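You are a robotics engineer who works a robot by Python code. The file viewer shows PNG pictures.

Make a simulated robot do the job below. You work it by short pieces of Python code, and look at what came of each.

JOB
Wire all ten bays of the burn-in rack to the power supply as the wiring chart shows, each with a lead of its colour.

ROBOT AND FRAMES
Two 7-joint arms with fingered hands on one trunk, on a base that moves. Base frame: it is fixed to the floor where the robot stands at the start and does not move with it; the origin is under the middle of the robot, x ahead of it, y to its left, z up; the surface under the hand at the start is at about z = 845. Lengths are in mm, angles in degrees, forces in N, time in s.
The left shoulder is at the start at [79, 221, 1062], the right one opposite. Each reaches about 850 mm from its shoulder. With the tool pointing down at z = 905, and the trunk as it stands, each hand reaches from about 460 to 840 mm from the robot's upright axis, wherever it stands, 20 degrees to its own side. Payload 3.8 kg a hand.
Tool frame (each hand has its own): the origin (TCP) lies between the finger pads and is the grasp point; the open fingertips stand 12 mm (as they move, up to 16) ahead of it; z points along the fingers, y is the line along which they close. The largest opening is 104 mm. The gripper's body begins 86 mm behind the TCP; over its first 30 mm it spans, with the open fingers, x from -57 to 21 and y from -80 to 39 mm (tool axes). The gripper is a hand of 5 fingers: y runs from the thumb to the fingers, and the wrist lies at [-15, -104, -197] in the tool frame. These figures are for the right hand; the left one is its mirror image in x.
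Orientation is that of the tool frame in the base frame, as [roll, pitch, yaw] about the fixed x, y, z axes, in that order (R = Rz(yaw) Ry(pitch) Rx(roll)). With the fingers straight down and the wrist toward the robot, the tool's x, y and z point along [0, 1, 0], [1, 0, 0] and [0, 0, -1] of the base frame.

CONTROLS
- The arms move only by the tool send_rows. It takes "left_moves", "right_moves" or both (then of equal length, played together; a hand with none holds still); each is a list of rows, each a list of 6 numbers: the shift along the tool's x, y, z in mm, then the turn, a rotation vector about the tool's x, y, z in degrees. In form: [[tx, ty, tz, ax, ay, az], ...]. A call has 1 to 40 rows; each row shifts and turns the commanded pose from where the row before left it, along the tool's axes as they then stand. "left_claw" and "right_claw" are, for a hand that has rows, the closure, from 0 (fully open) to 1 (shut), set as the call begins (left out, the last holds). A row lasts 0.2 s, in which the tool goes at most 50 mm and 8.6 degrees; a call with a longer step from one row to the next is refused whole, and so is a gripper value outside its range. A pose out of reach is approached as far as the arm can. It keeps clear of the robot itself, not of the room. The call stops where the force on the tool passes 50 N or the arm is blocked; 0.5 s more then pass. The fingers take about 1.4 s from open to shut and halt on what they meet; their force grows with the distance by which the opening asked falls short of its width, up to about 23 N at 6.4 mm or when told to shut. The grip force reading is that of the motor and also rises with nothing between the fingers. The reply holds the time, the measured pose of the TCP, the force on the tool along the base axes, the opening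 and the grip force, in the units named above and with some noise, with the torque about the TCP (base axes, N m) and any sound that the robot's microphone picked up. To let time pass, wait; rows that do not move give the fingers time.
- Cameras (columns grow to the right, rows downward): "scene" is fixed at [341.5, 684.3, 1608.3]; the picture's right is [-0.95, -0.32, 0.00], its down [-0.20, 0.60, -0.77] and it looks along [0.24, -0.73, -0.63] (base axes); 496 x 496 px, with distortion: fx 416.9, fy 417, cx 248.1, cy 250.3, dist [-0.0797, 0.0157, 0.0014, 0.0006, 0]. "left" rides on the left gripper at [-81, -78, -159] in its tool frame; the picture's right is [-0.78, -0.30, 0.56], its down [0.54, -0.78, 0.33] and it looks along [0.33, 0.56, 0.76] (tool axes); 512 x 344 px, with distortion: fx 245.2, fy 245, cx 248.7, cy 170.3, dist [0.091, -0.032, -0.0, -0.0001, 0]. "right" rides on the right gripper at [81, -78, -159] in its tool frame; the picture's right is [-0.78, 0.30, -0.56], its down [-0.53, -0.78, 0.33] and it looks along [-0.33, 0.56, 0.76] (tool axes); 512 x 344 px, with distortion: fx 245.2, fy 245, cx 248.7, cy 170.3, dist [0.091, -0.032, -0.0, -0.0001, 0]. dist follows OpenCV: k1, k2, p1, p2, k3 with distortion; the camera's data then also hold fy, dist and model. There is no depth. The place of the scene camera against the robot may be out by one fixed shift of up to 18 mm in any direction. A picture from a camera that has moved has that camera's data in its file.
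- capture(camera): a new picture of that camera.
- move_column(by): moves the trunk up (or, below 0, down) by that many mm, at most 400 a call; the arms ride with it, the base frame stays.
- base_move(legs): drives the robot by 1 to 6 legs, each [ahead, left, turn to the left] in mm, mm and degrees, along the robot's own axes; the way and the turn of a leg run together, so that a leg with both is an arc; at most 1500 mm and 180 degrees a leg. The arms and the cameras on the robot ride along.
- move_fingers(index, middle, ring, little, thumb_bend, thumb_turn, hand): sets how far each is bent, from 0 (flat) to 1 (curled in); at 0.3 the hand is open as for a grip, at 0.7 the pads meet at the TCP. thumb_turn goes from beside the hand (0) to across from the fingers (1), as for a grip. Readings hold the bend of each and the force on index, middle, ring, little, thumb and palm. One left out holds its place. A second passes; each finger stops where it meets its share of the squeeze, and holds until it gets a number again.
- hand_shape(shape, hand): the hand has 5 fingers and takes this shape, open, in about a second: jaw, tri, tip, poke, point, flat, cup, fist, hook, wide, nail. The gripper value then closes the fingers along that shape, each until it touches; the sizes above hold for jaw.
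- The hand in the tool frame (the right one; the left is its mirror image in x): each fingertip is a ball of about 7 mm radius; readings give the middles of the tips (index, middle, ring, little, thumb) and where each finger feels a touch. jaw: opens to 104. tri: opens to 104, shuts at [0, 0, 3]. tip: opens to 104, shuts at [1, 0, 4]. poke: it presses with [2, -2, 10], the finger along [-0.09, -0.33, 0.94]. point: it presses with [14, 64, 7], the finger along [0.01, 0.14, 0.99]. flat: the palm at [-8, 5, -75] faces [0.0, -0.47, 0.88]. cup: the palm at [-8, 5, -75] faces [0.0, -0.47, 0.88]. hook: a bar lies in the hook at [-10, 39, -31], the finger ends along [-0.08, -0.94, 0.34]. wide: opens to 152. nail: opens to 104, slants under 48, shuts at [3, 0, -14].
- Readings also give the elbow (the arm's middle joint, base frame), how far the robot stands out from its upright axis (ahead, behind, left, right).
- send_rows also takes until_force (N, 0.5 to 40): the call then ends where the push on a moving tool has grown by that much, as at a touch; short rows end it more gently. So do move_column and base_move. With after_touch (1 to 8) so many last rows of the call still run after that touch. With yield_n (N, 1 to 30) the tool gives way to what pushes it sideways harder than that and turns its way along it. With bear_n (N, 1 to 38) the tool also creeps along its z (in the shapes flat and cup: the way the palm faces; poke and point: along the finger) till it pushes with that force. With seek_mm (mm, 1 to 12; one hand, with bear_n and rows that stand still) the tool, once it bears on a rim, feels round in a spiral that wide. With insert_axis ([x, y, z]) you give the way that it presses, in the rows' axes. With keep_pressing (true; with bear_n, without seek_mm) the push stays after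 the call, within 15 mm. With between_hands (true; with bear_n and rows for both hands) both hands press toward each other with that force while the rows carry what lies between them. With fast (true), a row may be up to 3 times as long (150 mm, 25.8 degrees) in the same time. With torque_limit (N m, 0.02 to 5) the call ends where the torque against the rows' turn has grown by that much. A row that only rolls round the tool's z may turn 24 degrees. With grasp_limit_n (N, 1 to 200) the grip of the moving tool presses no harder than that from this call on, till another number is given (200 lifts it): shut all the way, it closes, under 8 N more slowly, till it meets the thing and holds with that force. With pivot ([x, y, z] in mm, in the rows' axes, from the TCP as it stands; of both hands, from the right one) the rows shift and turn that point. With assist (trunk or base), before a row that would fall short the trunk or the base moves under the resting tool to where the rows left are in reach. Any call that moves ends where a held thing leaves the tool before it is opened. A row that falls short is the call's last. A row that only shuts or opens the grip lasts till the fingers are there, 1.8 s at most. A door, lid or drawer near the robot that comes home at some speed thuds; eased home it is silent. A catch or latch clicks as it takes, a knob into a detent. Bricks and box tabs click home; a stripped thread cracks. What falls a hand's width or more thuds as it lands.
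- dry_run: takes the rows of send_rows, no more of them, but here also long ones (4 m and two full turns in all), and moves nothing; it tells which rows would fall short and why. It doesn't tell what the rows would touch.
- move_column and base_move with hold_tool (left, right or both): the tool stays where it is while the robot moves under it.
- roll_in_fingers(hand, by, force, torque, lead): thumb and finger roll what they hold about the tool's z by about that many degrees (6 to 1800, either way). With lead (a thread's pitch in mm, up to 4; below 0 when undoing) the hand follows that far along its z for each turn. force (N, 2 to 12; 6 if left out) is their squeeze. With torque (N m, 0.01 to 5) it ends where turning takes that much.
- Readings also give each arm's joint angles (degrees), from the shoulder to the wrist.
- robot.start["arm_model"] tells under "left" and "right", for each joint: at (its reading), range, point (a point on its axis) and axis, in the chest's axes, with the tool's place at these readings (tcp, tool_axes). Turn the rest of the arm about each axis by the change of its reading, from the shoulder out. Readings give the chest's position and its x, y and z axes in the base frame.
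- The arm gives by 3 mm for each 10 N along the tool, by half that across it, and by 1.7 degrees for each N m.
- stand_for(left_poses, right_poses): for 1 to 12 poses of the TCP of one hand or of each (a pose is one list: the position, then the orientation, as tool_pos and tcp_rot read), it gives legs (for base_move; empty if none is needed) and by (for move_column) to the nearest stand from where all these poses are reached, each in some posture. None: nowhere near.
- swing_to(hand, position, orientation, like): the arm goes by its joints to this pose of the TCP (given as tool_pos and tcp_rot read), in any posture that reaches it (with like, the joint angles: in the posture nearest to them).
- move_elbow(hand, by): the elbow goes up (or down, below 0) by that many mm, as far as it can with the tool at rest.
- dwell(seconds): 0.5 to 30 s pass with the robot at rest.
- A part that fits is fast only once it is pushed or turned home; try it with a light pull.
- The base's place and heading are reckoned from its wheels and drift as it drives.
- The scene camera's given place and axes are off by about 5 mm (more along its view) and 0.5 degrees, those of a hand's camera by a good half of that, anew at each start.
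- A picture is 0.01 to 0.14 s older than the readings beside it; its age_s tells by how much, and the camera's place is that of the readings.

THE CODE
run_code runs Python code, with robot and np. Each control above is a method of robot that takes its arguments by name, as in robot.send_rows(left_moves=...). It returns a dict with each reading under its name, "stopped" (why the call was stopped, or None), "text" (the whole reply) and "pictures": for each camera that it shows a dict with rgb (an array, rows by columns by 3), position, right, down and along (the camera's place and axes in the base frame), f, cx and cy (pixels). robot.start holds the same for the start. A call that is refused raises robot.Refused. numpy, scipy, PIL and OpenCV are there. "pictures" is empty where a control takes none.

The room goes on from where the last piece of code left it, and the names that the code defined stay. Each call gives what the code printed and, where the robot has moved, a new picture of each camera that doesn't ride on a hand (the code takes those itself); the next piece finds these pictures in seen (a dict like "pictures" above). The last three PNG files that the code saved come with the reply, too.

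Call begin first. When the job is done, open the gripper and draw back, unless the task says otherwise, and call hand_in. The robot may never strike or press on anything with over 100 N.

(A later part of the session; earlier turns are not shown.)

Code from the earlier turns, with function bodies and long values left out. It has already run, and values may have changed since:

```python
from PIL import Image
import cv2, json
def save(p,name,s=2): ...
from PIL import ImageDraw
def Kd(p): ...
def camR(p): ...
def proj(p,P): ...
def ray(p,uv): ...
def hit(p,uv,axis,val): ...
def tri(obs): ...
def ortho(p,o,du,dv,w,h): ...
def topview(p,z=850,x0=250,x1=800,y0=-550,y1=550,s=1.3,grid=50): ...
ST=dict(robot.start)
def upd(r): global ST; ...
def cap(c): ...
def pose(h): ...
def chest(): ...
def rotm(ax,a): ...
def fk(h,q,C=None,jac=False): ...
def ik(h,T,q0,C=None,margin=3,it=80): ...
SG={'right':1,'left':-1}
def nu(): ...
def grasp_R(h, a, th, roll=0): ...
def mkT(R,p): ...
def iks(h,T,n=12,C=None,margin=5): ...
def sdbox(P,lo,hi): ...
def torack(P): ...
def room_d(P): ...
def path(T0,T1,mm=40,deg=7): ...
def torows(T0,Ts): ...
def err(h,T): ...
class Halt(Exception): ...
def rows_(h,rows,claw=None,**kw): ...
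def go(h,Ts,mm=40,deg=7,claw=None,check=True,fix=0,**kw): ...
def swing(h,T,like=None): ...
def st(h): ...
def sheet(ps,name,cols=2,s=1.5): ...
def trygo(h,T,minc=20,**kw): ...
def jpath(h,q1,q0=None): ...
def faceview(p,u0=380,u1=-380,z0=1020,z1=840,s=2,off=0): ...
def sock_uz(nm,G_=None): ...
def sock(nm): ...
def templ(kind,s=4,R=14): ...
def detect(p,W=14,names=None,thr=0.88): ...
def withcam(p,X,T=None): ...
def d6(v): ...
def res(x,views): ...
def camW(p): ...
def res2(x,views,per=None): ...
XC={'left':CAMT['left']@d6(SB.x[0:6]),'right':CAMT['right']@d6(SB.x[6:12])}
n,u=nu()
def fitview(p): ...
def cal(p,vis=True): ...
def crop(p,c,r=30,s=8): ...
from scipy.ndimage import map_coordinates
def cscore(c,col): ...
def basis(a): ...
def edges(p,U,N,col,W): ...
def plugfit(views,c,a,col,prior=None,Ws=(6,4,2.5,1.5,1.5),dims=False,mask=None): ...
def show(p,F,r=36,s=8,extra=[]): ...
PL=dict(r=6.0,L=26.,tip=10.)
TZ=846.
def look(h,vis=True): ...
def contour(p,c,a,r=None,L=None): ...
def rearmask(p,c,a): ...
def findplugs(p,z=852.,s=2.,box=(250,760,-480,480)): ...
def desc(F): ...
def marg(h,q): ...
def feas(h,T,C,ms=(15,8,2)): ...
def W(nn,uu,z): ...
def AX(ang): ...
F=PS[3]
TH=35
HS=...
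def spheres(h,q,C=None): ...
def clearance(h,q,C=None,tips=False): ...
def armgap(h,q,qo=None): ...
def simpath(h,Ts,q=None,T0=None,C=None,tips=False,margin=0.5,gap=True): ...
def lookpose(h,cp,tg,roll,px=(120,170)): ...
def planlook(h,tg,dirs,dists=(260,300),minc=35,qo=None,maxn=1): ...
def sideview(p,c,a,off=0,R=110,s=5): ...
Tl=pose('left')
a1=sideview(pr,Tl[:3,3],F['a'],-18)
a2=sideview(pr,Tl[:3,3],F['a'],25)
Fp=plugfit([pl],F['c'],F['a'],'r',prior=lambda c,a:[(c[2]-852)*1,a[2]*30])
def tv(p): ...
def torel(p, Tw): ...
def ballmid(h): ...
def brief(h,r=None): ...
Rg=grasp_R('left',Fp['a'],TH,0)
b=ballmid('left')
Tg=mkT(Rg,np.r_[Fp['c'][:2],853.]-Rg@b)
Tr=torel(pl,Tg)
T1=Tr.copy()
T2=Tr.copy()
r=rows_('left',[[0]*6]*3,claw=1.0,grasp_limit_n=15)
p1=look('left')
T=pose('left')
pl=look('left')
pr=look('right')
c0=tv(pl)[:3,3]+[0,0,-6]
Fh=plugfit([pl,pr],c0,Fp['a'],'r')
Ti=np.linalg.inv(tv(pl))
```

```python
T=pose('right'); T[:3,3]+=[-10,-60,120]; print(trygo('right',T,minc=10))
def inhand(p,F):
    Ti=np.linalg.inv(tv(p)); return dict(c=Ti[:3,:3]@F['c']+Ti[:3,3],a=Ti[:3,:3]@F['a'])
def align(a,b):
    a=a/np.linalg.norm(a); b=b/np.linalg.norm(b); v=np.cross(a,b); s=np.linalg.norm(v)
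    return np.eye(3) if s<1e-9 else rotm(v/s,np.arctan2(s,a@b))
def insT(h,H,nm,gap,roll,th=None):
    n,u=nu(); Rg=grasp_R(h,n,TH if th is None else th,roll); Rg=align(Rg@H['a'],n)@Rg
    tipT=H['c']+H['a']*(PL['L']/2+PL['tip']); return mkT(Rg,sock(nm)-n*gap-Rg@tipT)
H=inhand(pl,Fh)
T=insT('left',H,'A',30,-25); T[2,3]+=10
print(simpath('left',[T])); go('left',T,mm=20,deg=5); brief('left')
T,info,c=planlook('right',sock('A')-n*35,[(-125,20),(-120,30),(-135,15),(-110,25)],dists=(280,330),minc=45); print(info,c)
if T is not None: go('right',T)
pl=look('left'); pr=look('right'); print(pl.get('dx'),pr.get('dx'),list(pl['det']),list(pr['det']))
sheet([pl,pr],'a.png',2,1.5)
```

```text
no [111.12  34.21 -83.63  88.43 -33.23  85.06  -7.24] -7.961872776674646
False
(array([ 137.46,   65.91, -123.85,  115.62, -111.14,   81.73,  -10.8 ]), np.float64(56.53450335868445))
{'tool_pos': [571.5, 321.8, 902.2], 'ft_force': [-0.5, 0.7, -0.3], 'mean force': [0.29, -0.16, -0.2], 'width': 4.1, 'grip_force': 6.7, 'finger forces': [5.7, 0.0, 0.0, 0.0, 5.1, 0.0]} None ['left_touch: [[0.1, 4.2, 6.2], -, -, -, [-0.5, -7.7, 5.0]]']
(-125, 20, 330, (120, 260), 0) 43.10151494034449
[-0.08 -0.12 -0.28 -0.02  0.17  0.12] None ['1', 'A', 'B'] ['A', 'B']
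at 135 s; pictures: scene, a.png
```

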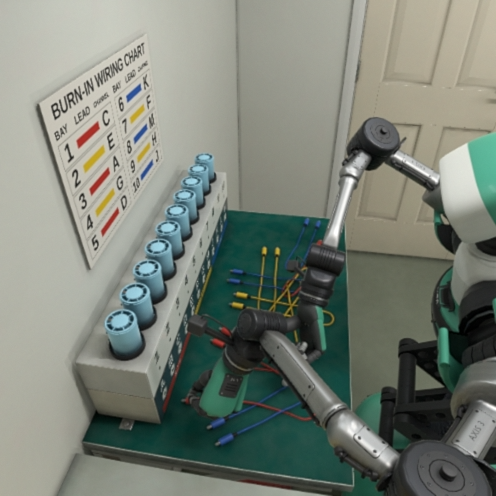

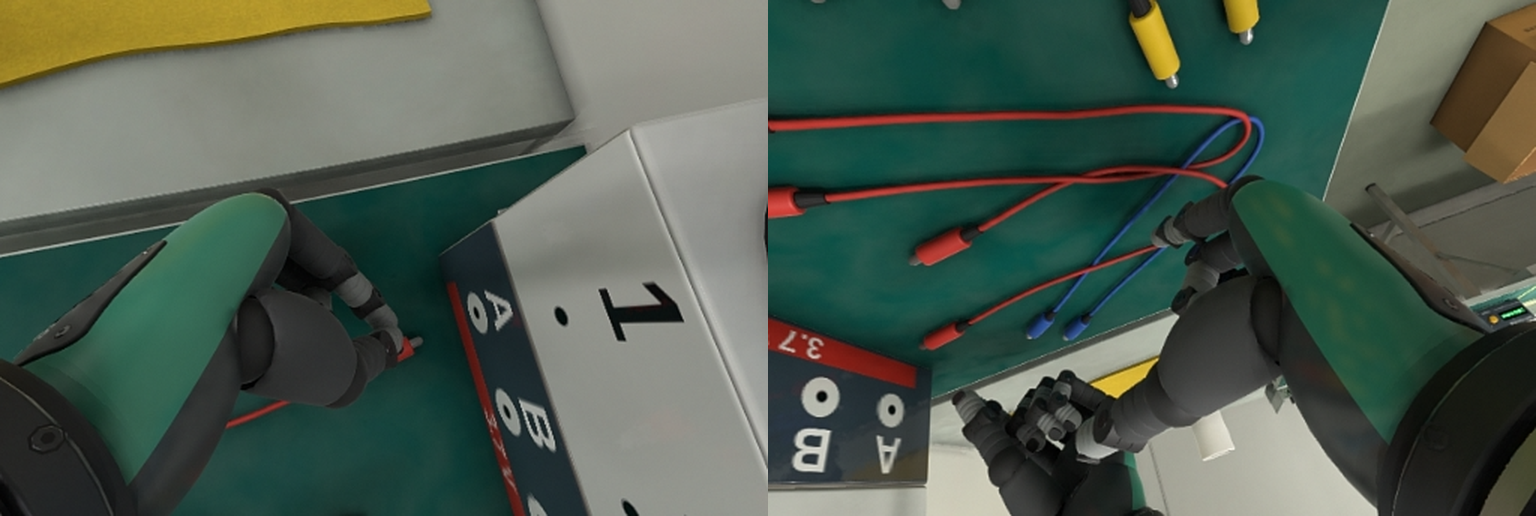

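```python
brief('left'); print(ST['left_fingertips']); MISHAPS=['red plug 1 slipped out of the tip pinch in front of A, fell ~4 cm on the mat']
T=pose('left'); T[:3,3]+=-n*30+[0,0,30]; go('left',T,claw=0.79)
upd(robot.hand_shape(shape='nail',hand='left'))
for cl in [0.6,0.7,0.78,0.85,0.92,1.0]:
    rows_('left',[[0]*6]*3,claw=cl); print(cl,ST['left_width'],ST['left_fingertips'],ST['left_bend'])
rows_('left',[[0]*6]*3,claw=0.8)
pr=look('right'); pl=look('left')
Tl=pose('left')
sheet([crop(pr,proj(pr,Tl[:3,3])[0],60,6),crop(pl,proj(pl,Tl[:3,3])[0],60,6)],'a.png',2,1)
```

```text
{'tool_pos': [571.6, 322.1, 902.3], 'ft_force': [-0.2, 0.5, 0.6], 'mean force': [0.2, 0.55, 0.16], 'width': 0.0, 'grip_force': 14.6, 'finger forces': [0.0, 0.1, 0.0, 0.0, 0.1, 0.0]} None []
[[-2.6, 2.3, 3.8], [7.6, -4.3, -51.4], [25.0, -7.3, -58.3], [36.1, -8.1, -65.6], [1.0, -6.1, 3.2]]
0.6 42.9 [[-1.8, 27.7, -13.1], [8.6, -4.6, -48.0], [25.4, -7.1, -54.7], [36.1, -7.9, -61.7], [-1.6, -29.2, -15.1]] [0.63, 0.93, 0.95, 0.96, 0.41, 1.0]
0.7 30.7 [[-2.5, 22.3, -13.3], [8.6, -4.6, -48.0], [25.4, -7.1, -54.7], [36.9, -7.3, -60.9], [-2.3, -23.0, -14.6]] [0.7, 0.93, 0.95, 0.96, 0.5, 1.0]
0.78 22.8 [[-1.7, 18.6, -14.3], [9.4, -4.0, -47.2], [25.4, -7.1, -54.7], [36.3, -7.6, -62.6], [-1.9, -19.2, -15.1]] [0.72, 0.93, 0.95, 0.96, 0.5, 1.0]
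0.85 15.0 [[-3.6, 15.3, -13.1], [9.4, -4.0, -47.2], [25.4, -7.1, -54.7], [36.3, -7.6, -62.6], [-4.1, -16.2, -14.5]] [0.73, 0.93, 0.95, 0.96, 0.5, 1.0]
0.92 8.4 [[-4.2, 11.3, -12.4], [9.4, -4.0, -47.2], [25.4, -7.1, -54.7], [36.3, -7.6, -62.6], [-2.8, -12.0, -15.2]] [0.74, 0.93, 0.95, 0.96, 0.5, 1.0]
1.0 0.4 [[-5.0, 2.9, -14.0], [8.6, -4.6, -49.8], [25.4, -7.7, -58.6], [36.5, -7.9, -65.1], [-1.8, -7.1, -15.1]] [0.77, 0.95, 0.97, 0.98, 0.51, 1.0]
at 153 s; pictures: scene, a.png
```

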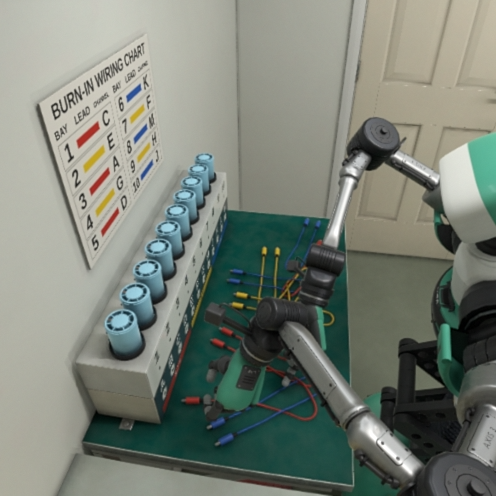

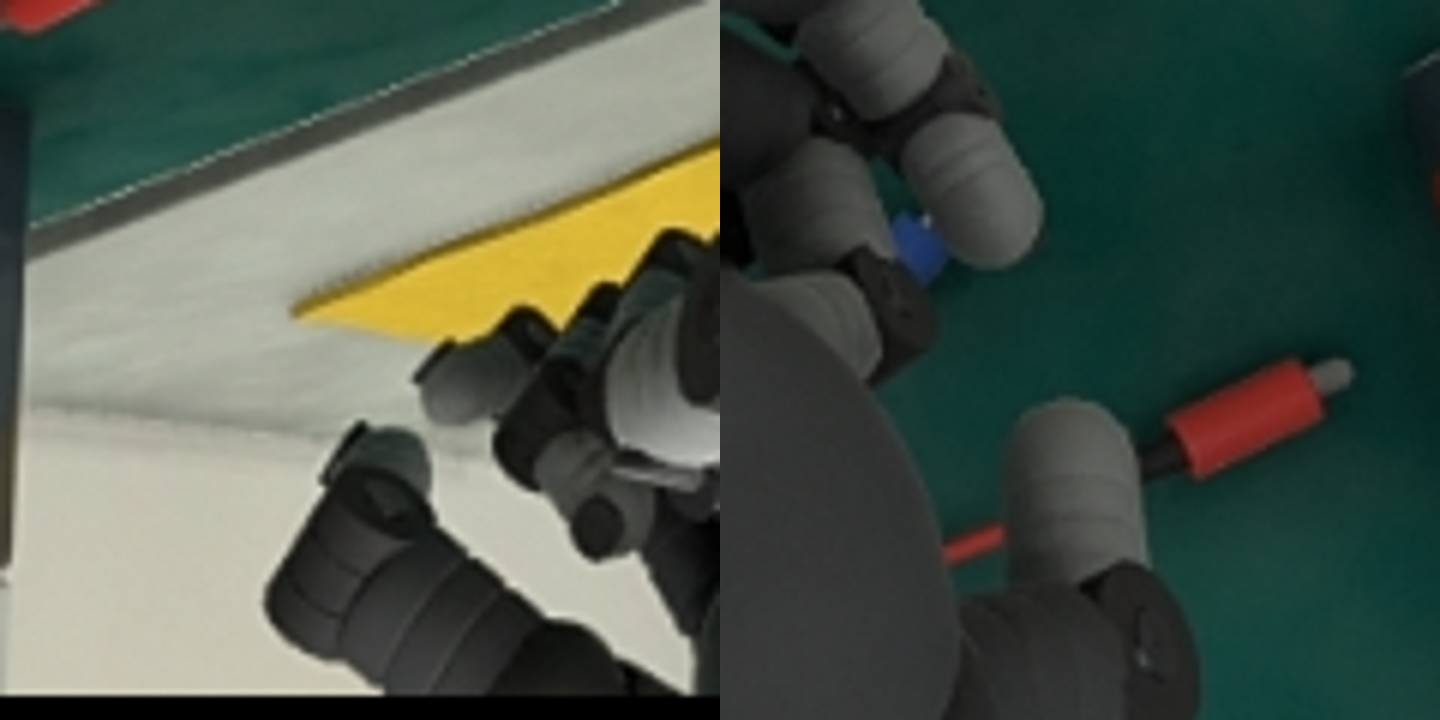

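```python
def near(p,c,col,R=60):
    L=[F for F in findplugs(p,box=(c[0]-R-30,c[0]+R+30,c[1]-R-30,c[1]+R+30)) if F['col']==col and np.linalg.norm(F['c']-c)<R]
    return min(L,key=lambda F:np.linalg.norm(F['c']-c)) if L else None
tprior=lambda c,a:[(c[2]-852)*1,a[2]*30]
def tfit(ps,F):
    G_=plugfit(ps,F['c'],F['a'],F['col'],prior=tprior); G_['col']=F['col']; return G_
def sgo(h,Ts,minc=8,**kw):
    if isinstance(Ts,np.ndarray) and Ts.ndim==2: Ts=[Ts]
    q,c=simpath(h,Ts)
    if q is None or c<minc: raise Halt('plan: %s clearance %.0f'%(q,c))
    return go(h,Ts,**kw)
F=near(pl,W(-55,305,852),'r'); print(desc(F)); F=tfit([pl],F); print(desc(F),F['n'])
TH=22
def pickT(h,F,th,zball,back=0.,roll=0):
    a=np.r_[F['a'][:2],0]; a/=np.linalg.norm(a); Rg=grasp_R(h,a,th,roll); b=np.array([2.5*SG[h],0,-14.3]) if ST[h+'_shape']=='nail' else np.array([0,0,3.5])
    return mkT(Rg,np.r_[F['c'][:2],zball]-a*back-Rg@b)
T=pickT('left',F,TH,872,2); print(simpath('left',[T]))
sgo('left',T,mm=20); pl=look('left'); pr=look('right')
F=tfit([pl],F); print(desc(F),F['n'],pl.get('dx'))
sheet([show(pl,F,50,7),show(pr,F,50,7)],'a.png',2,1)
```

```text
r n=-48.0 u=283.9 z=852.0 ang=9.5 el=0.0
r n=-48.3 u=283.9 z=851.9 ang=10.2 el=0.3 [41]
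(array([ 128.58,   38.39, -127.4 ,   95.6 , -102.73,   97.15,  -11.52]), np.float64(3.9111221430333742))
Traceback (most recent call last):
  File "code28", line 19, in <module>
    sgo('left',T,mm=20); pl=look('left'); pr=look('right')
    ~~~^^^^^^^^^^^^^^^^
  File "code28", line 11, in sgo
    if q is None or c<minc: raise Halt('plan: %s clearance %.0f'%(q,c))
                            ^^^^^^^^^^^^^^^^^^^^^^^^^^^^^^^^^^^^^^^^^^^
Halt: plan: [ 128.58   38.39 -127.4    95.6  -102.73   97.15  -11.52] clearance 4
at 153 s; pictures: none, as the robot has not moved
```

```python
def room_d(P):
    Q=torack(P)
    return np.min([sdbox(Q,[-353,-412,0],[160,1200,TZ]),sdbox(Q,[0,-337,0],[120,337,1016]),sdbox(Q,[29,-322,0],[90,322,1080]),115-Q[:,0]],axis=0)
q,c=simpath('left',[T]); P,r_=spheres('left',q); print(np.c_[torack(P),room_d(P)-r_][:10],armgap('left',q))
print(st('right'))
```

```text
[[ -16.59  209.35 1037.26   -1.03]
 [ -53.88  196.54 1032.3    31.29]
 [-115.22  166.18 1034.85   74.75]
 [-103.92  202.76  991.27   58.92]
 [ -96.33  234.61  958.82   54.33]
 [ -91.47  271.04  931.     45.  ]
 [ -87.64  292.06  912.46   36.46]
 [ -57.72  246.64  899.54   33.54]
 [ -47.33  284.07  857.81   -6.19]
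 [ -60.98  307.02  880.99   19.99]] 43.17980325037772
{'tool_pos': [447.1, 219.2, 921.4], 'tcp_rot': [-110.6, 27.1, -44.0], 'ft_force': [-0.2, 0.7, -0.5], 'width': 96.5, 'joint angles': [130.9, 8.8, -111.2, 105.2, -74.8, 27.6, 54.7]}
at 153 s; pictures: none, as the robot has not moved
```

```python
upd(robot.hand_shape(shape='tip',hand='left')); rows_('left',[[0]*6]*2,claw=0.8,grasp_limit_n=200)
TH=38
T=pickT('left',F,TH,870,1,roll=0); q,c=simpath('left',[T]); print(c)
sgo('left',T,mm=20); pl=look('left')
F=tfit([pl],F); print(desc(F),F['n'],pl.get('dx'))
T=torel(pl,pickT('left',F,TH,859,1)); print(simpath('left',[T])[1]); go('left',T,mm=8); brief('left')
def tinfo(h):
    T=pose(h); f=np.array(ST[h+'_fingertips'])[[0,4]]; print('  z',T[2,3],'tips',f.tolist(),'tipz',(f@T[:3,:3].T+T[:3,3])[:,2],'F',ST[h+'_mean force'],ST[h+'_finger forces'],ST.get(h+'_touch') if h+'_touch' in ST['text'] else '','w',ST[h+'_width'],'g',ST[h+'_grip_force'])
def wmove(h,d,claw=None,still=2,**kw):
    R_=pose(h)[:3,:3]; d=np.array(d,float); N=kw.pop('N',1)
    return rows_(h,[[float(v) for v in R_.T@d/N]+[0,0,0]]*N+[[0]*6]*still,claw,**kw)
for i in range(7):
    wmove('left',[0,0,-1.3],still=3); tinfo('left')
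    if ST['left_mean force'][2]>5: break
pl=look('left'); pr=look('right'); print(tv(pl)[:3,3])
sheet([show(pl,F,50,7),show(pr,F,50,7)],'a.png',2,1)
```

```text
0.13688033623354556
Traceback (most recent call last):
  File "code30", line 5, in <module>
    sgo('left',T,mm=20); pl=look('left')
    ~~~^^^^^^^^^^^^^^^^
  File "code28", line 11, in sgo
    if q is None or c<minc: raise Halt('plan: %s clearance %.0f'%(q,c))
                            ^^^^^^^^^^^^^^^^^^^^^^^^^^^^^^^^^^^^^^^^^^^
Halt: plan: [ 129.9    40.76 -128.9   106.81 -115.24   98.76    4.9 ] clearance 0
at 159 s; pictures: scene
```

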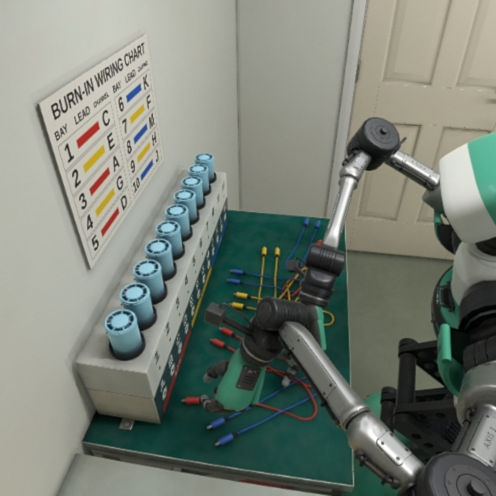

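```python
q,c=simpath('left',[T]); print(clearance('left',q),armgap('left',q))
Tr=pose('right'); Tr[:3,3]+=-u*90+[0,0,15]; sgo('right',Tr)
sgo('left',T,mm=20); pl=look('left')
F=tfit([pl],F); print(desc(F),F['n'],pl.get('dx'))
T=torel(pl,pickT('left',F,TH,859,1)); print(simpath('left',[T])[1]); go('left',T,mm=8); brief('left')
def tinfo(h):
    T=pose(h); f=np.array(ST[h+'_fingertips'])[[0,4]]; print('  z',T[2,3],'tips',f.tolist(),'tipz',(f@T[:3,:3].T+T[:3,3])[:,2],'F',ST[h+'_mean force'],ST[h+'_finger forces'],ST.get(h+'_touch') if h+'_touch' in ST['text'] else '','w',ST[h+'_width'],'g',ST[h+'_grip_force'])
def wmove(h,d,claw=None,still=2,**kw):
    R_=pose(h)[:3,:3]; d=np.array(d,float); N=kw.pop('N',1)
    return rows_(h,[[float(v) for v in R_.T@d/N]+[0,0,0]]*N+[[0]*6]*still,claw,**kw)
for i in range(7):
    wmove('left',[0,0,-1.3],still=3); tinfo('left')
    if ST['left_mean force'][2]>5: break
pl=look('left'); pr=look('right'); print(tv(pl)[:3,3])
sheet([show(pl,F,50,7),show(pr,F,50,7)],'a.png',2,1)
```

```text
38.744822814925556 0.13688033623354556
r n=-48.5 u=283.8 z=851.8 ang=9.7 el=0.3 [25] [-0.35  1.92 -0.56  0.17  0.12  0.1 ]
13.042979858113469
Traceback (most recent call last):
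  File "code31", line 6, in <module>
    T=torel(pl,pickT('left',F,TH,859,1)); print(simpath('left',[T])[1]); go('left',T,mm=8); brief('left')
                                                                         ~~^^^^^^^^^^^^^^^
  File "code5", line 40, in go
    if 'every row is in reach' not in d['text']: raise Halt(d['text'])
                                                 ^^^^^^^^^^^^^^^^^^^^^
Halt: left hand would fall short: row 1, 2 (row 1: the arm would meet the other arm; short by 6.0 mm and 0.0 degrees; the last pose is in reach with the trunk moved by -50.0 mm; with assist the robot looks for a place from which the rows are in reach)
left fingertips at the last pose, as now bent (base frame): [[578.0, 320.0, 858.0], [548.0, 287.0, 893.0], [533.0, 278.0, 891.0], [521.0, 273.0, 886.0], [589.0, 285.0, 859.0]]
at 166 s; pictures: scene
```

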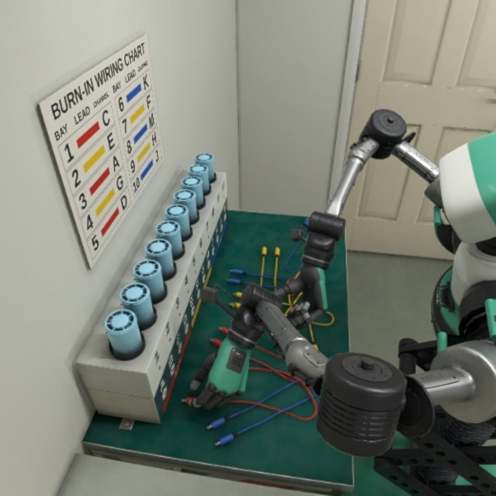

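```python
Tr=pose('right'); Tr[:3,3]+=-u*70+[0,0,0]; sgo('right',Tr,claw=0.8)
def tinfo(h):
    T=pose(h); f=np.array(ST[h+'_fingertips'])[[0,4]]; print('  z',T[2,3],'tips',f.tolist(),'tipz',(f@T[:3,:3].T+T[:3,3])[:,2],'F',ST[h+'_mean force'],ST[h+'_finger forces'],ST.get(h+'_touch') if h+'_touch' in ST['text'] else '','w',ST[h+'_width'],'g',ST[h+'_grip_force'])
def wmove(h,d,claw=None,still=2,**kw):
    R_=pose(h)[:3,:3]; d=np.array(d,float); N=kw.pop('N',1)
    return rows_(h,[[float(v) for v in R_.T@d/N]+[0,0,0]]*N+[[0]*6]*still,claw,**kw)
go('left',T,mm=8); brief('left')
for i in range(7):
    wmove('left',[0,0,-1.3],still=3); tinfo('left')
    if ST['left_mean force'][2]>5: break
pl=look('left'); pr=look('right'); print(tv(pl)[:3,3])
sheet([show(pl,F,50,7),show(pr,F,50,7)],'a.png',2,1)
```

```text
{'tool_pos': [580.4, 300.1, 860.4], 'ft_force': [0.1, 0.5, 0.1], 'mean force': [-0.16, 0.37, -0.03], 'width': 19.9, 'grip_force': 0.1, 'finger forces': [0.0, 0.1, 0.0, 0.0, 0.0, 0.0]} None []
  z 859.4 tips [[-0.5, 16.8, 4.3], [0.1, -19.3, 3.3]] tipz [856.4  856.67] F [-0.3, -0.05, -0.14] [0.0, 0.0, 0.0, 0.0, 0.1, 0.0]  w 19.9 g 0.1
  z 859.1 tips [[-0.5, 16.8, 4.3], [0.1, -19.3, 3.3]] tipz [856.1  856.37] F [0.08, 0.02, -0.03] [0.0, 0.0, 0.0, 0.0, 0.0, 0.0]  w 19.9 g 0.1
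  z 857.1 tips [[-0.5, 16.8, 4.3], [0.1, -19.3, 3.3]] tipz [854.1  854.37] F [0.38, 0.02, 0.66] [0.0, 0.1, 0.1, 0.1, 0.7, 0.0] [None, None, None, None, [4.8, -19.7, 11.6]] w 19.9 g 0.0
  z 856.9 tips [[-0.5, 16.8, 4.3], [-0.5, -18.4, 3.1]] tipz [853.86 854.76] F [-0.26, -0.48, 2.07] [0.0, 0.0, 0.0, 0.1, 3.1, 0.0] [None, None, None, None, [4.6, -20.4, 11.7]] w 19.6 g 0.0
  z 856.4 tips [[-0.5, 16.8, 4.3], [-1.1, -19.2, 2.4]] tipz [853.32 855.23] F [-0.17, -0.33, 4.65] [0.7, 0.1, 0.0, 0.0, 3.4, 0.1] [[5.3, 18.7, 10.7], None, None, None, [4.3, -21.0, 11.5]] w 21.1 g 0.2
  z 855.9 tips [[-0.1, 16.3, 4.2], [-1.7, -16.7, 3.2]] tipz [852.75 854.39] F [-0.23, -0.18, 5.62] [2.5, 0.2, 0.1, 0.0, 4.4, 0.1] [[4.1, 15.4, 11.1], None, None, None, [3.8, -18.1, 11.0]] w 20.0 g 0.1
[579.26 301.89 857.03]
at 178 s; pictures: scene, a.png
```

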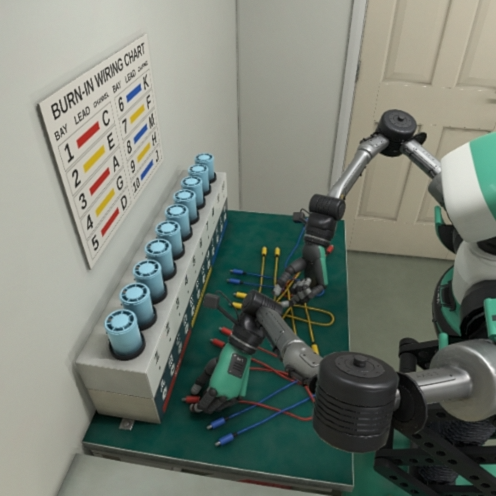

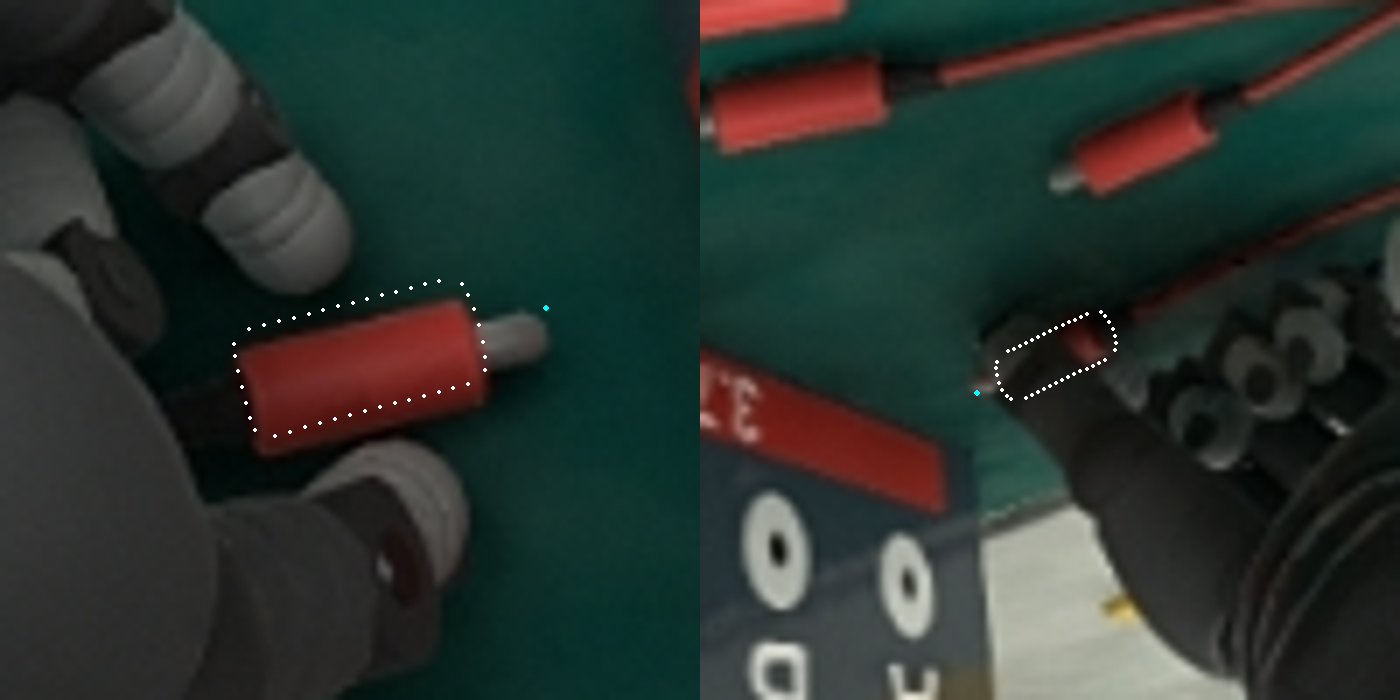

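```python
rows_('left',[[0]*6]*4,claw=1.0,grasp_limit_n=200); tinfo('left')
wmove('left',[0,0,8],N=2,still=3); tinfo('left')
p1=look('left')
for i in range(4):
    upd(robot.dwell(seconds=4)); tinfo('left')
pl=look('left'); pr=look('right')
c=tv(pl)[:3,3]+[0,0,-6]
sheet([crop(p1,proj(p1,c)[0],36,7),crop(pl,proj(pl,c)[0],36,7),crop(pr,proj(pr,c)[0],36,7)],'a.png',3,1)
```

```text
z 855.9 tips [[-1.5, 7.2, 4.5], [-1.4, -11.8, 2.7]] tipz [853.31 854.64] F [-0.42, -0.61, 7.16] [20.4, 0.0, 0.0, 0.1, 22.1, 0.0] [[-0.6, 3.3, 4.8], None, None, None, [-1.3, -7.7, 4.9]] w 4.6 g 23.3
  z 862.7 tips [[-2.2, 4.5, 2.9], [-2.4, -5.7, 2.6]] tipz [861.81 862.14] F [0.53, -0.21, 4.73] [0.0, 0.0, 0.1, 0.0, 5.6, 0.0] [None, None, None, None, [1.2, -3.6, 6.7]] w 3.8 g 7.6
  z 863.5 tips [[-2.0, 3.0, 1.2], [-0.6, -5.3, 2.2]] tipz [863.81 862.13] F [0.6, -0.25, 4.47] [19.3, 0.0, 0.0, 0.0, 18.7, 0.0] [[1.3, 1.2, 5.7], None, None, None, [1.7, -3.6, 5.6]] w 2.0 g 23.0
  z 863.3 tips [[-3.9, 4.4, 2.9], [-1.1, -3.7, 1.9]] tipz [863.46 862.48] F [0.39, -0.93, 4.54] [0.1, 0.0, 0.1, 0.1, 0.1, 0.0]  w 2.1 g 4.8
  z 864.6 tips [[-3.3, 1.3, 2.6], [5.8, -3.3, 1.1]] tipz [864.62 860.12] F [1.44, -1.04, 6.01] [0.0, 0.1, 0.1, 0.0, 0.0, 0.0]  w 0.6 g 4.6
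  z 864.6 tips [[-3.3, 1.3, 2.6], [5.8, -3.3, 1.1]] tipz [864.62 860.12] F [0.98, -1.61, 6.79] [0.0, 0.0, 0.0, 0.0, 0.0, 0.0]  w 0.6 g 4.7
at 199 s; pictures: scene, a.png
```

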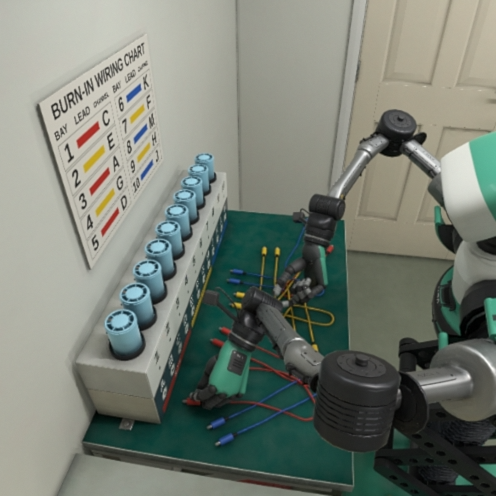

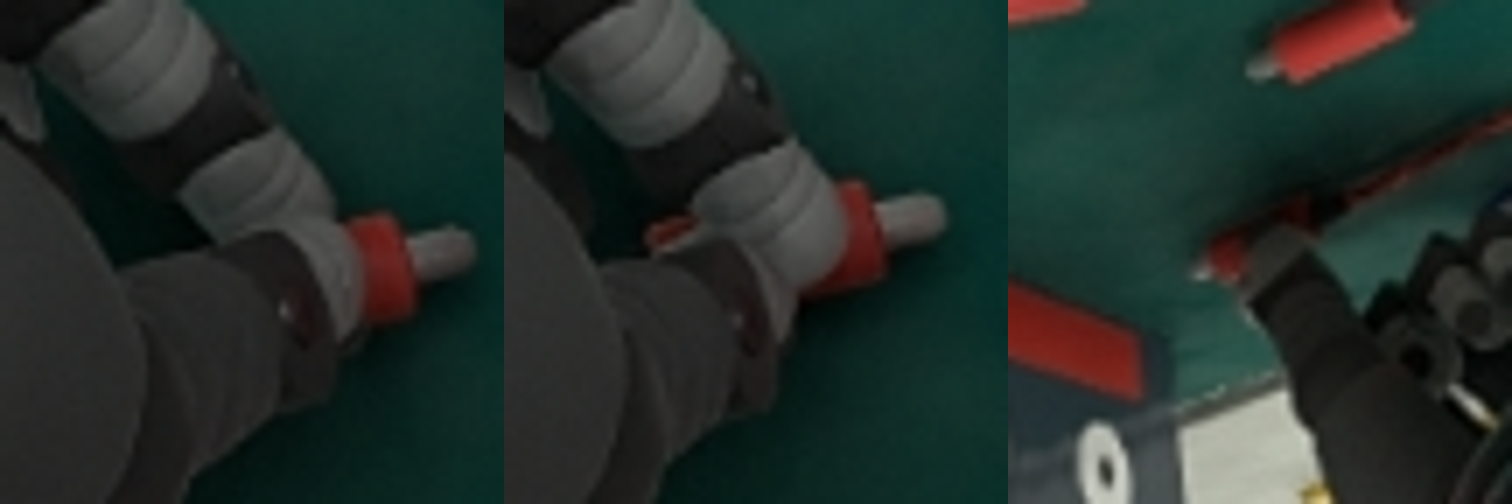

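```python
wmove('left',[0,0,10],claw=0.8,still=3); wmove('left',-n*15+[0,0,25],N=2)
upd(robot.hand_shape(shape='nail',hand='left')); rows_('left',[[0]*6]*2,claw=0.79)
pl=look('left'); F=near(pl,F['c'],'r') or F; F=tfit([pl],F); print(desc(F),F['n'])
TH=25
T=pickT('left',F,TH,872,2); print(simpath('left',[T])[1]); sgo('left',T,mm=15); pl=look('left')
F2=tfit([pl],F); print(desc(F2),F2['n'],pl.get('dx'))
pr=look('right')
sheet([show(pl,F2,50,7),show(pr,F2,50,7)],'a.png',2,1)
```

```text
r n=-39.9 u=286.6 z=852.0 ang=7.9 el=0.1 [23]
1.6679259422824195
Traceback (most recent call last):
  File "code34", line 6, in <module>
    T=pickT('left',F,TH,872,2); print(simpath('left',[T])[1]); sgo('left',T,mm=15); pl=look('left')
                                                               ~~~^^^^^^^^^^^^^^^^
  File "code28", line 11, in sgo
    if q is None or c<minc: raise Halt('plan: %s clearance %.0f'%(q,c))
                            ^^^^^^^^^^^^^^^^^^^^^^^^^^^^^^^^^^^^^^^^^^^
Halt: plan: [ 126.6    40.38 -125.51   96.97 -108.36   96.6   -11.49] clearance 2
at 204 s; pictures: scene
```

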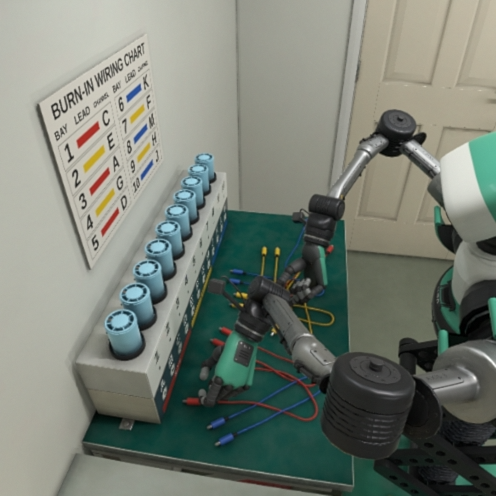

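```python
cp=(pose('left')@XC['left'])[:3,3]
T,info,c=planlook('right',cp,[(-100,10),(-110,20),(-120,20)],dists=(280,330),minc=45); print(info,c)
go('right',T); pr=look('right'); Tl=pose('left')
im=Image.fromarray(pr['rgb']).resize((1536,1032),Image.LANCZOS); d=ImageDraw.Draw(im)
Wc=Tl@XC['left']
for ax,col in zip(range(3),['red','lime','cyan']):
    for t in range(-30,31,10):
        q=(proj(pr,cp+Wc[:3,ax]*t)[0]+.5)*3; k=4 if t==30 else 2; d.ellipse([q[0]-k,q[1]-k,q[0]+k,q[1]+k],fill=col)
im.save('a.png'); print(torack(cp),torack(pr['position']),Wc[:3,:3].T)
```

```text
(-100, 10, 330, (70, 170), 0) 41.69094530651702
[[ -87.17  199.23 1070.02]] [[-143.2  -119.77 1126.53]] [[ 1.    0.04  0.04]
 [ 0.06 -0.8  -0.6 ]
 [ 0.01  0.6  -0.8 ]]
at 207 s; pictures: scene, a.png
```

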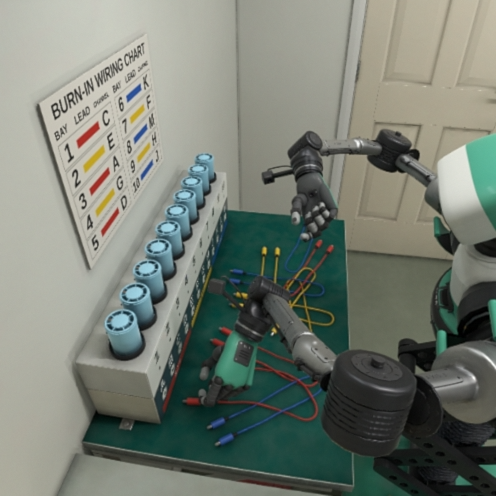

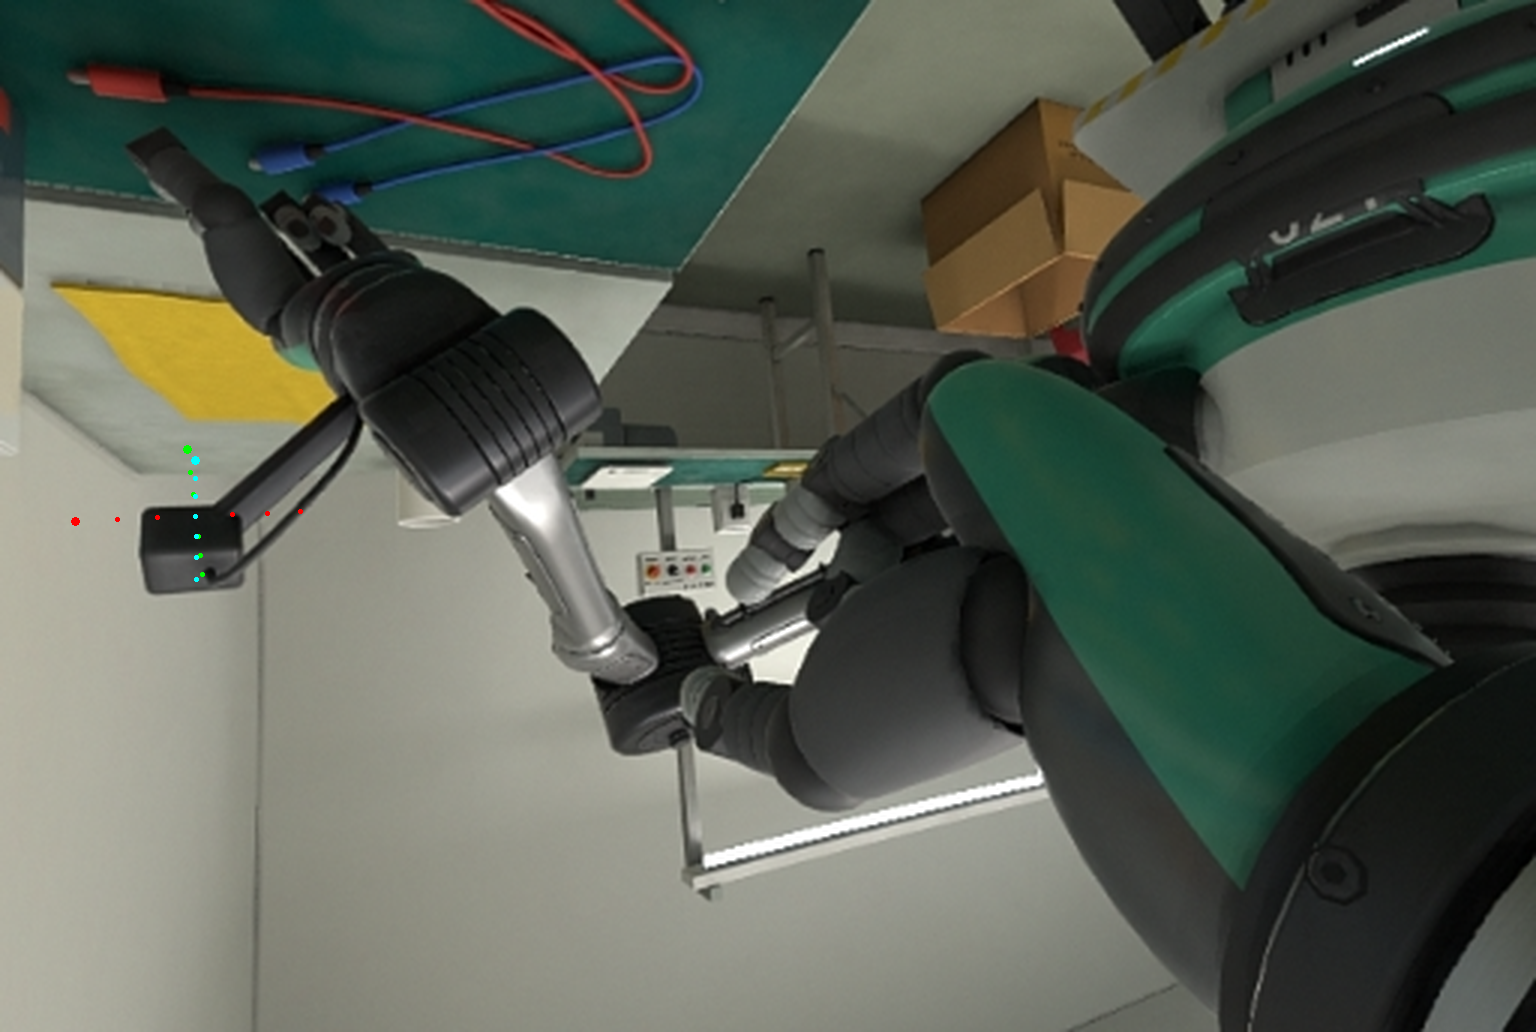

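```python
HS[0]=[86,-86,-170,18]; HS[1]=[45,-85,-168,14]
T,info,c=planlook('right',F['c']+[0,0,10],[(-115,20),(-110,25),(-120,20)],dists=(380,420),minc=50); print(info,c)
if T is not None: go('right',T)
T=pickT('left',F,TH,872,3); print(simpath('left',[pickT('left',F,TH,852,3)])[1]); sgo('left',T,mm=15,minc=3); pl=look('left')
F2=tfit([pl],F); print(desc(F2),F2['n'],pl.get('dx'))
pr=look('right')
sheet([show(pl,F2,50,7),show(pr,F2,50,7)],'a.png',2,1)
```

```text
(-110, 25, 420, (70, 170), 100) 42.241236205081535
6.687649822440477
r n=-34.9 u=287.3 z=852.0 ang=7.2 el=0.0 [5] [-0.28  0.16 -0.59  0.16  0.28  0.11]
at 213 s; pictures: scene, a.png
```

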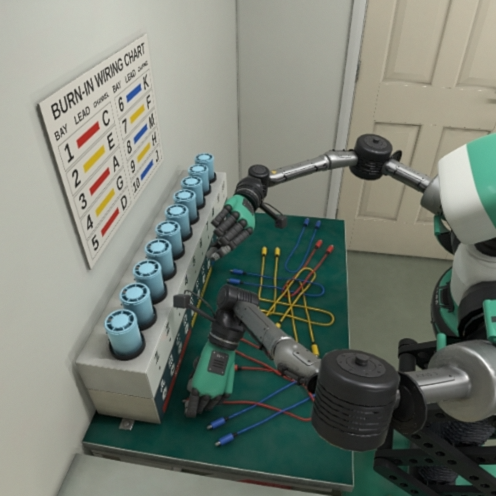

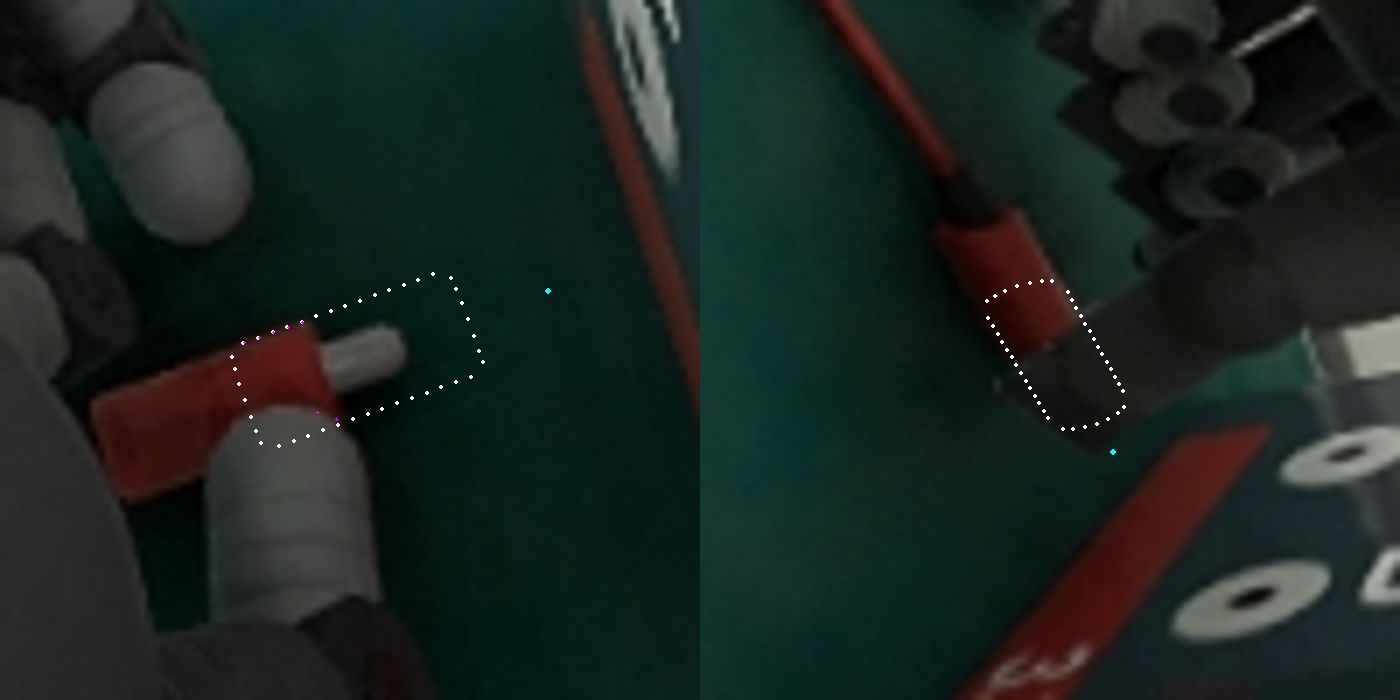

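```python
def coarse(p,c,a,col,ra=16,rl=8,rang=15,up=None):
    im=p['rgb'].astype(np.float32); m=(cscore(im,col)>0.28).astype(np.float32)
    green=((im[...,1]>im[...,0]*1.35+4)&(im[...,1]>im[...,2]*0.95)).astype(np.float32)
    inn=cv2.GaussianBlur(m-green*1.0-0.1*(1-m),(0,0),0.8); mm=cv2.GaussianBlur(m,(0,0),0.8)
    S,Tt=np.meshgrid(np.linspace(-12,12,13),np.linspace(-5,5,5)); S=S.ravel();Tt=Tt.ravel()
    So=np.r_[np.linspace(-12,12,13),np.linspace(-12,12,13),[17]*5,[-17]*5]; To=np.r_[[8]*13,[-8]*13,np.linspace(-5,5,5),np.linspace(-5,5,5)]
    a=a/np.linalg.norm(a); up=np.array([0,0,1.]) if up is None else up; best=(-1e9,)
    for da in np.arange(-rang,rang+.1,5):
        aa=rotm(up,np.radians(da))@a; lat=np.cross(up,aa); lat/=np.linalg.norm(lat)
        e2=np.cross(aa,np.array(p['position'])-c); e2/=np.linalg.norm(e2)
        g=np.array([c+aa*s+lat*t for s in np.arange(-ra,ra+.1,1.5) for t in np.arange(-rl,rl+.1,1.5)])
        def samp(img,S,T_):
            U=proj(p,(g[:,None]+S[None,:,None]*aa+T_[None,:,None]*e2).reshape(-1,3)); return map_coordinates(img,[U[:,1],U[:,0]],order=1).reshape(len(g),-1).sum(1)
        sc=samp(inn,S,Tt)-samp(mm,So,To)-0.02*abs(da)-0.03*np.linalg.norm(g-c,axis=1); i=sc.argmax()
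        if sc[i]>best[0]: best=(sc[i],g[i],aa)
    return best
def tfit(ps,F,**kw):
    sc,c,a=coarse(ps[0],np.r_[F['c'][:2],852.],np.r_[F['a'][:2],0],F['col'],**kw)
    G_=plugfit(ps,c,a,F['col'],prior=tprior,Ws=(3,2,1.5,1.5)); G_['col']=F['col']; G_['sc']=sc; return G_
F=tfit([pl],F); print(desc(F),F['n'],F['sc']); i0=show(pl,F,50,5)
T=torel(pl,pickT('left',F,TH,860,1)); go('left',T,mm=6,fix=1); brief('left')
for i in range(9):
    wmove('left',[0,0,-1.3],still=3); tinfo('left')
    if ST['left_mean force'][2]>2.5: break
pl=look('left'); pr=look('right'); print(tv(pl)[:3,3])
sheet([i0,show(pl,F,50,5),show(pr,F,50,5)],'a.png',3,1)
```

```text
r n=-51.4 u=285.2 z=852.1 ang=7.4 el=0.0 [31] 48.39901366033936
{'tool_pos': [583.1, 306.2, 845.1], 'ft_force': [-0.4, -0.2, -0.1], 'mean force': [-0.33, 0.19, 0.27], 'width': 21.3, 'grip_force': 0.0, 'finger forces': [0.1, 0.0, 0.1, 0.0, 0.0, 0.0]} None []
  z 843.2 tips [[-2.0, 18.3, -13.8], [-2.2, -18.5, -15.5]] tipz [856.7  858.03] F [0.19, 0.28, -0.02] [0.1, 0.1, 0.0, 0.0, 0.0, 0.1]  w 21.3 g 0.1
  z 842.5 tips [[-2.0, 18.3, -13.8], [-2.2, -18.5, -15.5]] tipz [856.   857.33] F [0.26, -0.12, -0.18] [0.0, 0.0, 0.0, 0.1, 0.1, 0.0]  w 21.3 g 0.0
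  z 840.0 tips [[-2.0, 18.3, -13.8], [-2.2, -18.5, -15.5]] tipz [853.5  854.83] F [0.18, 0.05, -0.1] [0.1, 0.0, 0.0, 0.0, 0.0, 0.1]  w 21.3 g 0.0
  z 839.5 tips [[-2.0, 18.3, -13.8], [-2.2, -18.5, -15.5]] tipz [852.97 854.37] F [0.16, -0.11, -0.21] [0.0, 0.1, 0.0, 0.0, 0.0, 0.0]  w 21.3 g 0.0
  z 839.0 tips [[-2.0, 18.3, -13.8], [-2.8, -19.0, -14.5]] tipz [852.47 853.21] F [-0.14, -0.15, 0.59] [0.0, 0.0, 0.0, 0.0, 0.7, 0.0] [None, None, None, None, [2.1, -20.8, -7.0]] w 21.7 g 0.0
  z 837.9 tips [[-2.0, 18.3, -13.8], [-3.5, -18.8, -16.5]] tipz [851.4  854.18] F [0.06, 0.59, 2.79] [0.5, 0.0, 0.1, 0.1, 2.9, 0.1] [[3.3, 20.9, -8.0], None, None, None, [0.7, -21.4, -7.6]] w 23.0 g 0.1
[582.27 305.8  839.44]
at 222 s; pictures: scene, a.png
```

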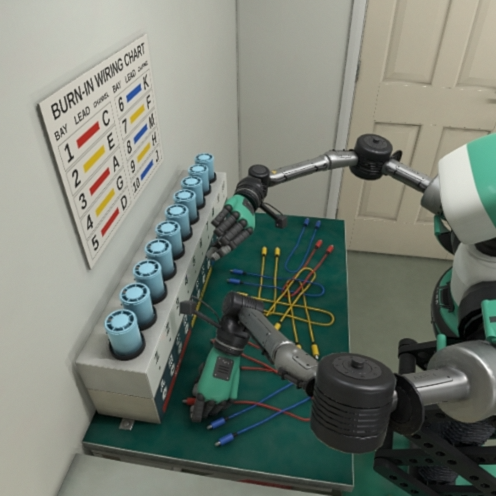

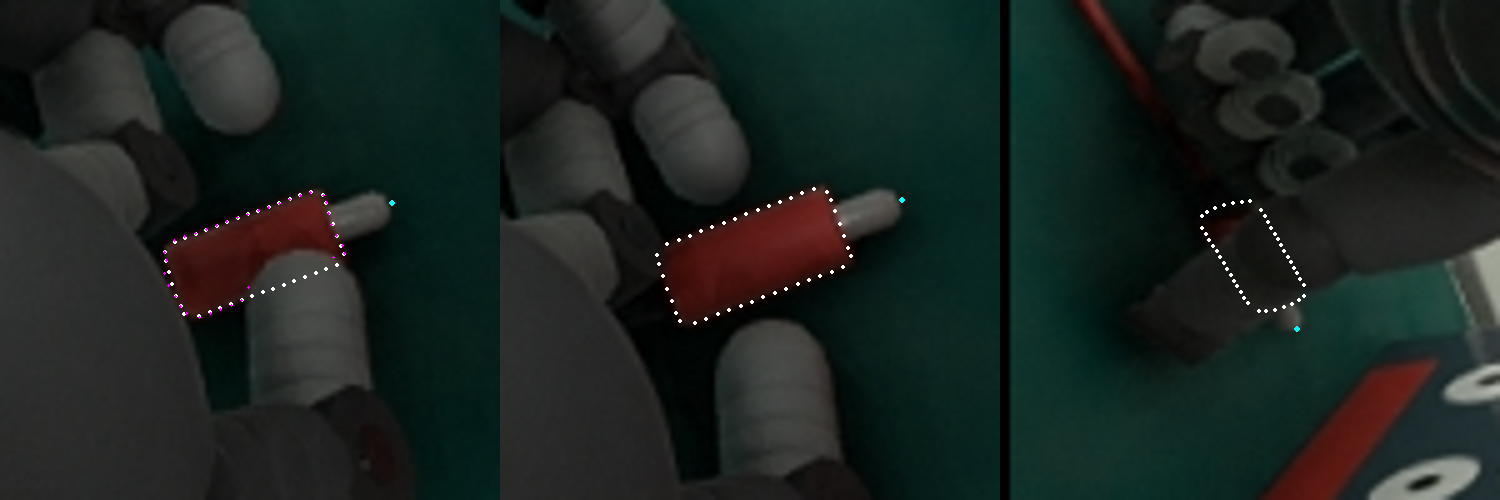

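```python
rows_('left',[[0]*6]*4,claw=1.0,grasp_limit_n=6); tinfo('left')
p0=look('left')
wmove('left',[0,0,14],N=3,still=3); tinfo('left')
p1=look('left')
for i in range(3):
    upd(robot.dwell(seconds=5)); tinfo('left')
pl=look('left'); pr=look('right')
def pin(h,p): return (tv(p)@np.array([2.5*SG[h],0,-14,1]))[:3]
sheet([crop(p,proj(p,pin('left',q))[0],36,5) for p,q in [(p0,p0),(p1,p1),(pl,pl),(pr,pl)]],'a.png',4,1)
```

```text
z 837.9 tips [[-4.1, 9.9, -13.7], [-3.5, -12.9, -16.1]] tipz [852.1  853.88] F [0.37, -0.28, 2.96] [5.1, 0.0, 0.0, 0.1, 5.1, 0.0] [[-2.5, 6.4, -12.4], None, None, None, [-2.1, -7.5, -13.6]] w 7.0 g 5.7
  z 851.7 tips [[-2.4, 8.9, -12.2], [-3.3, -13.4, -15.2]] tipz [863.82 866.77] F [0.01, 0.0, 0.43] [3.0, 0.1, 0.0, 0.0, 3.0, 0.0] [[-3.3, 3.7, -12.9], None, None, None, [-3.3, -7.1, -13.9]] w 6.1 g 2.9
  z 851.4 tips [[-2.4, 8.9, -12.2], [-3.3, -13.4, -15.2]] tipz [863.54 866.46] F [-0.02, -0.13, -0.1] [3.1, 0.0, 0.0, 0.1, 3.0, 0.0] [[-3.6, 3.7, -12.0], None, None, None, [-2.8, -6.6, -13.3]] w 6.1 g 2.9
  z 851.4 tips [[-3.4, 8.7, -12.9], [-3.3, -13.4, -15.2]] tipz [864.59 866.46] F [-0.03, -0.03, -0.12] [3.5, 0.1, 0.1, 0.1, 3.6, 0.1] [[-3.3, 4.4, -13.0], None, None, None, [-3.6, -6.8, -13.9]] w 6.0 g 2.5
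  z 851.4 tips [[-3.4, 8.7, -12.9], [-3.3, -13.4, -15.2]] tipz [864.59 866.46] F [-0.05, -0.03, -0.07] [3.5, 0.0, 0.0, 0.1, 3.4, 0.0] [[-2.7, 4.1, -13.0], None, None, None, [-3.0, -7.2, -14.3]] w 6.0 g 2.9
at 243 s; pictures: scene, a.png
```

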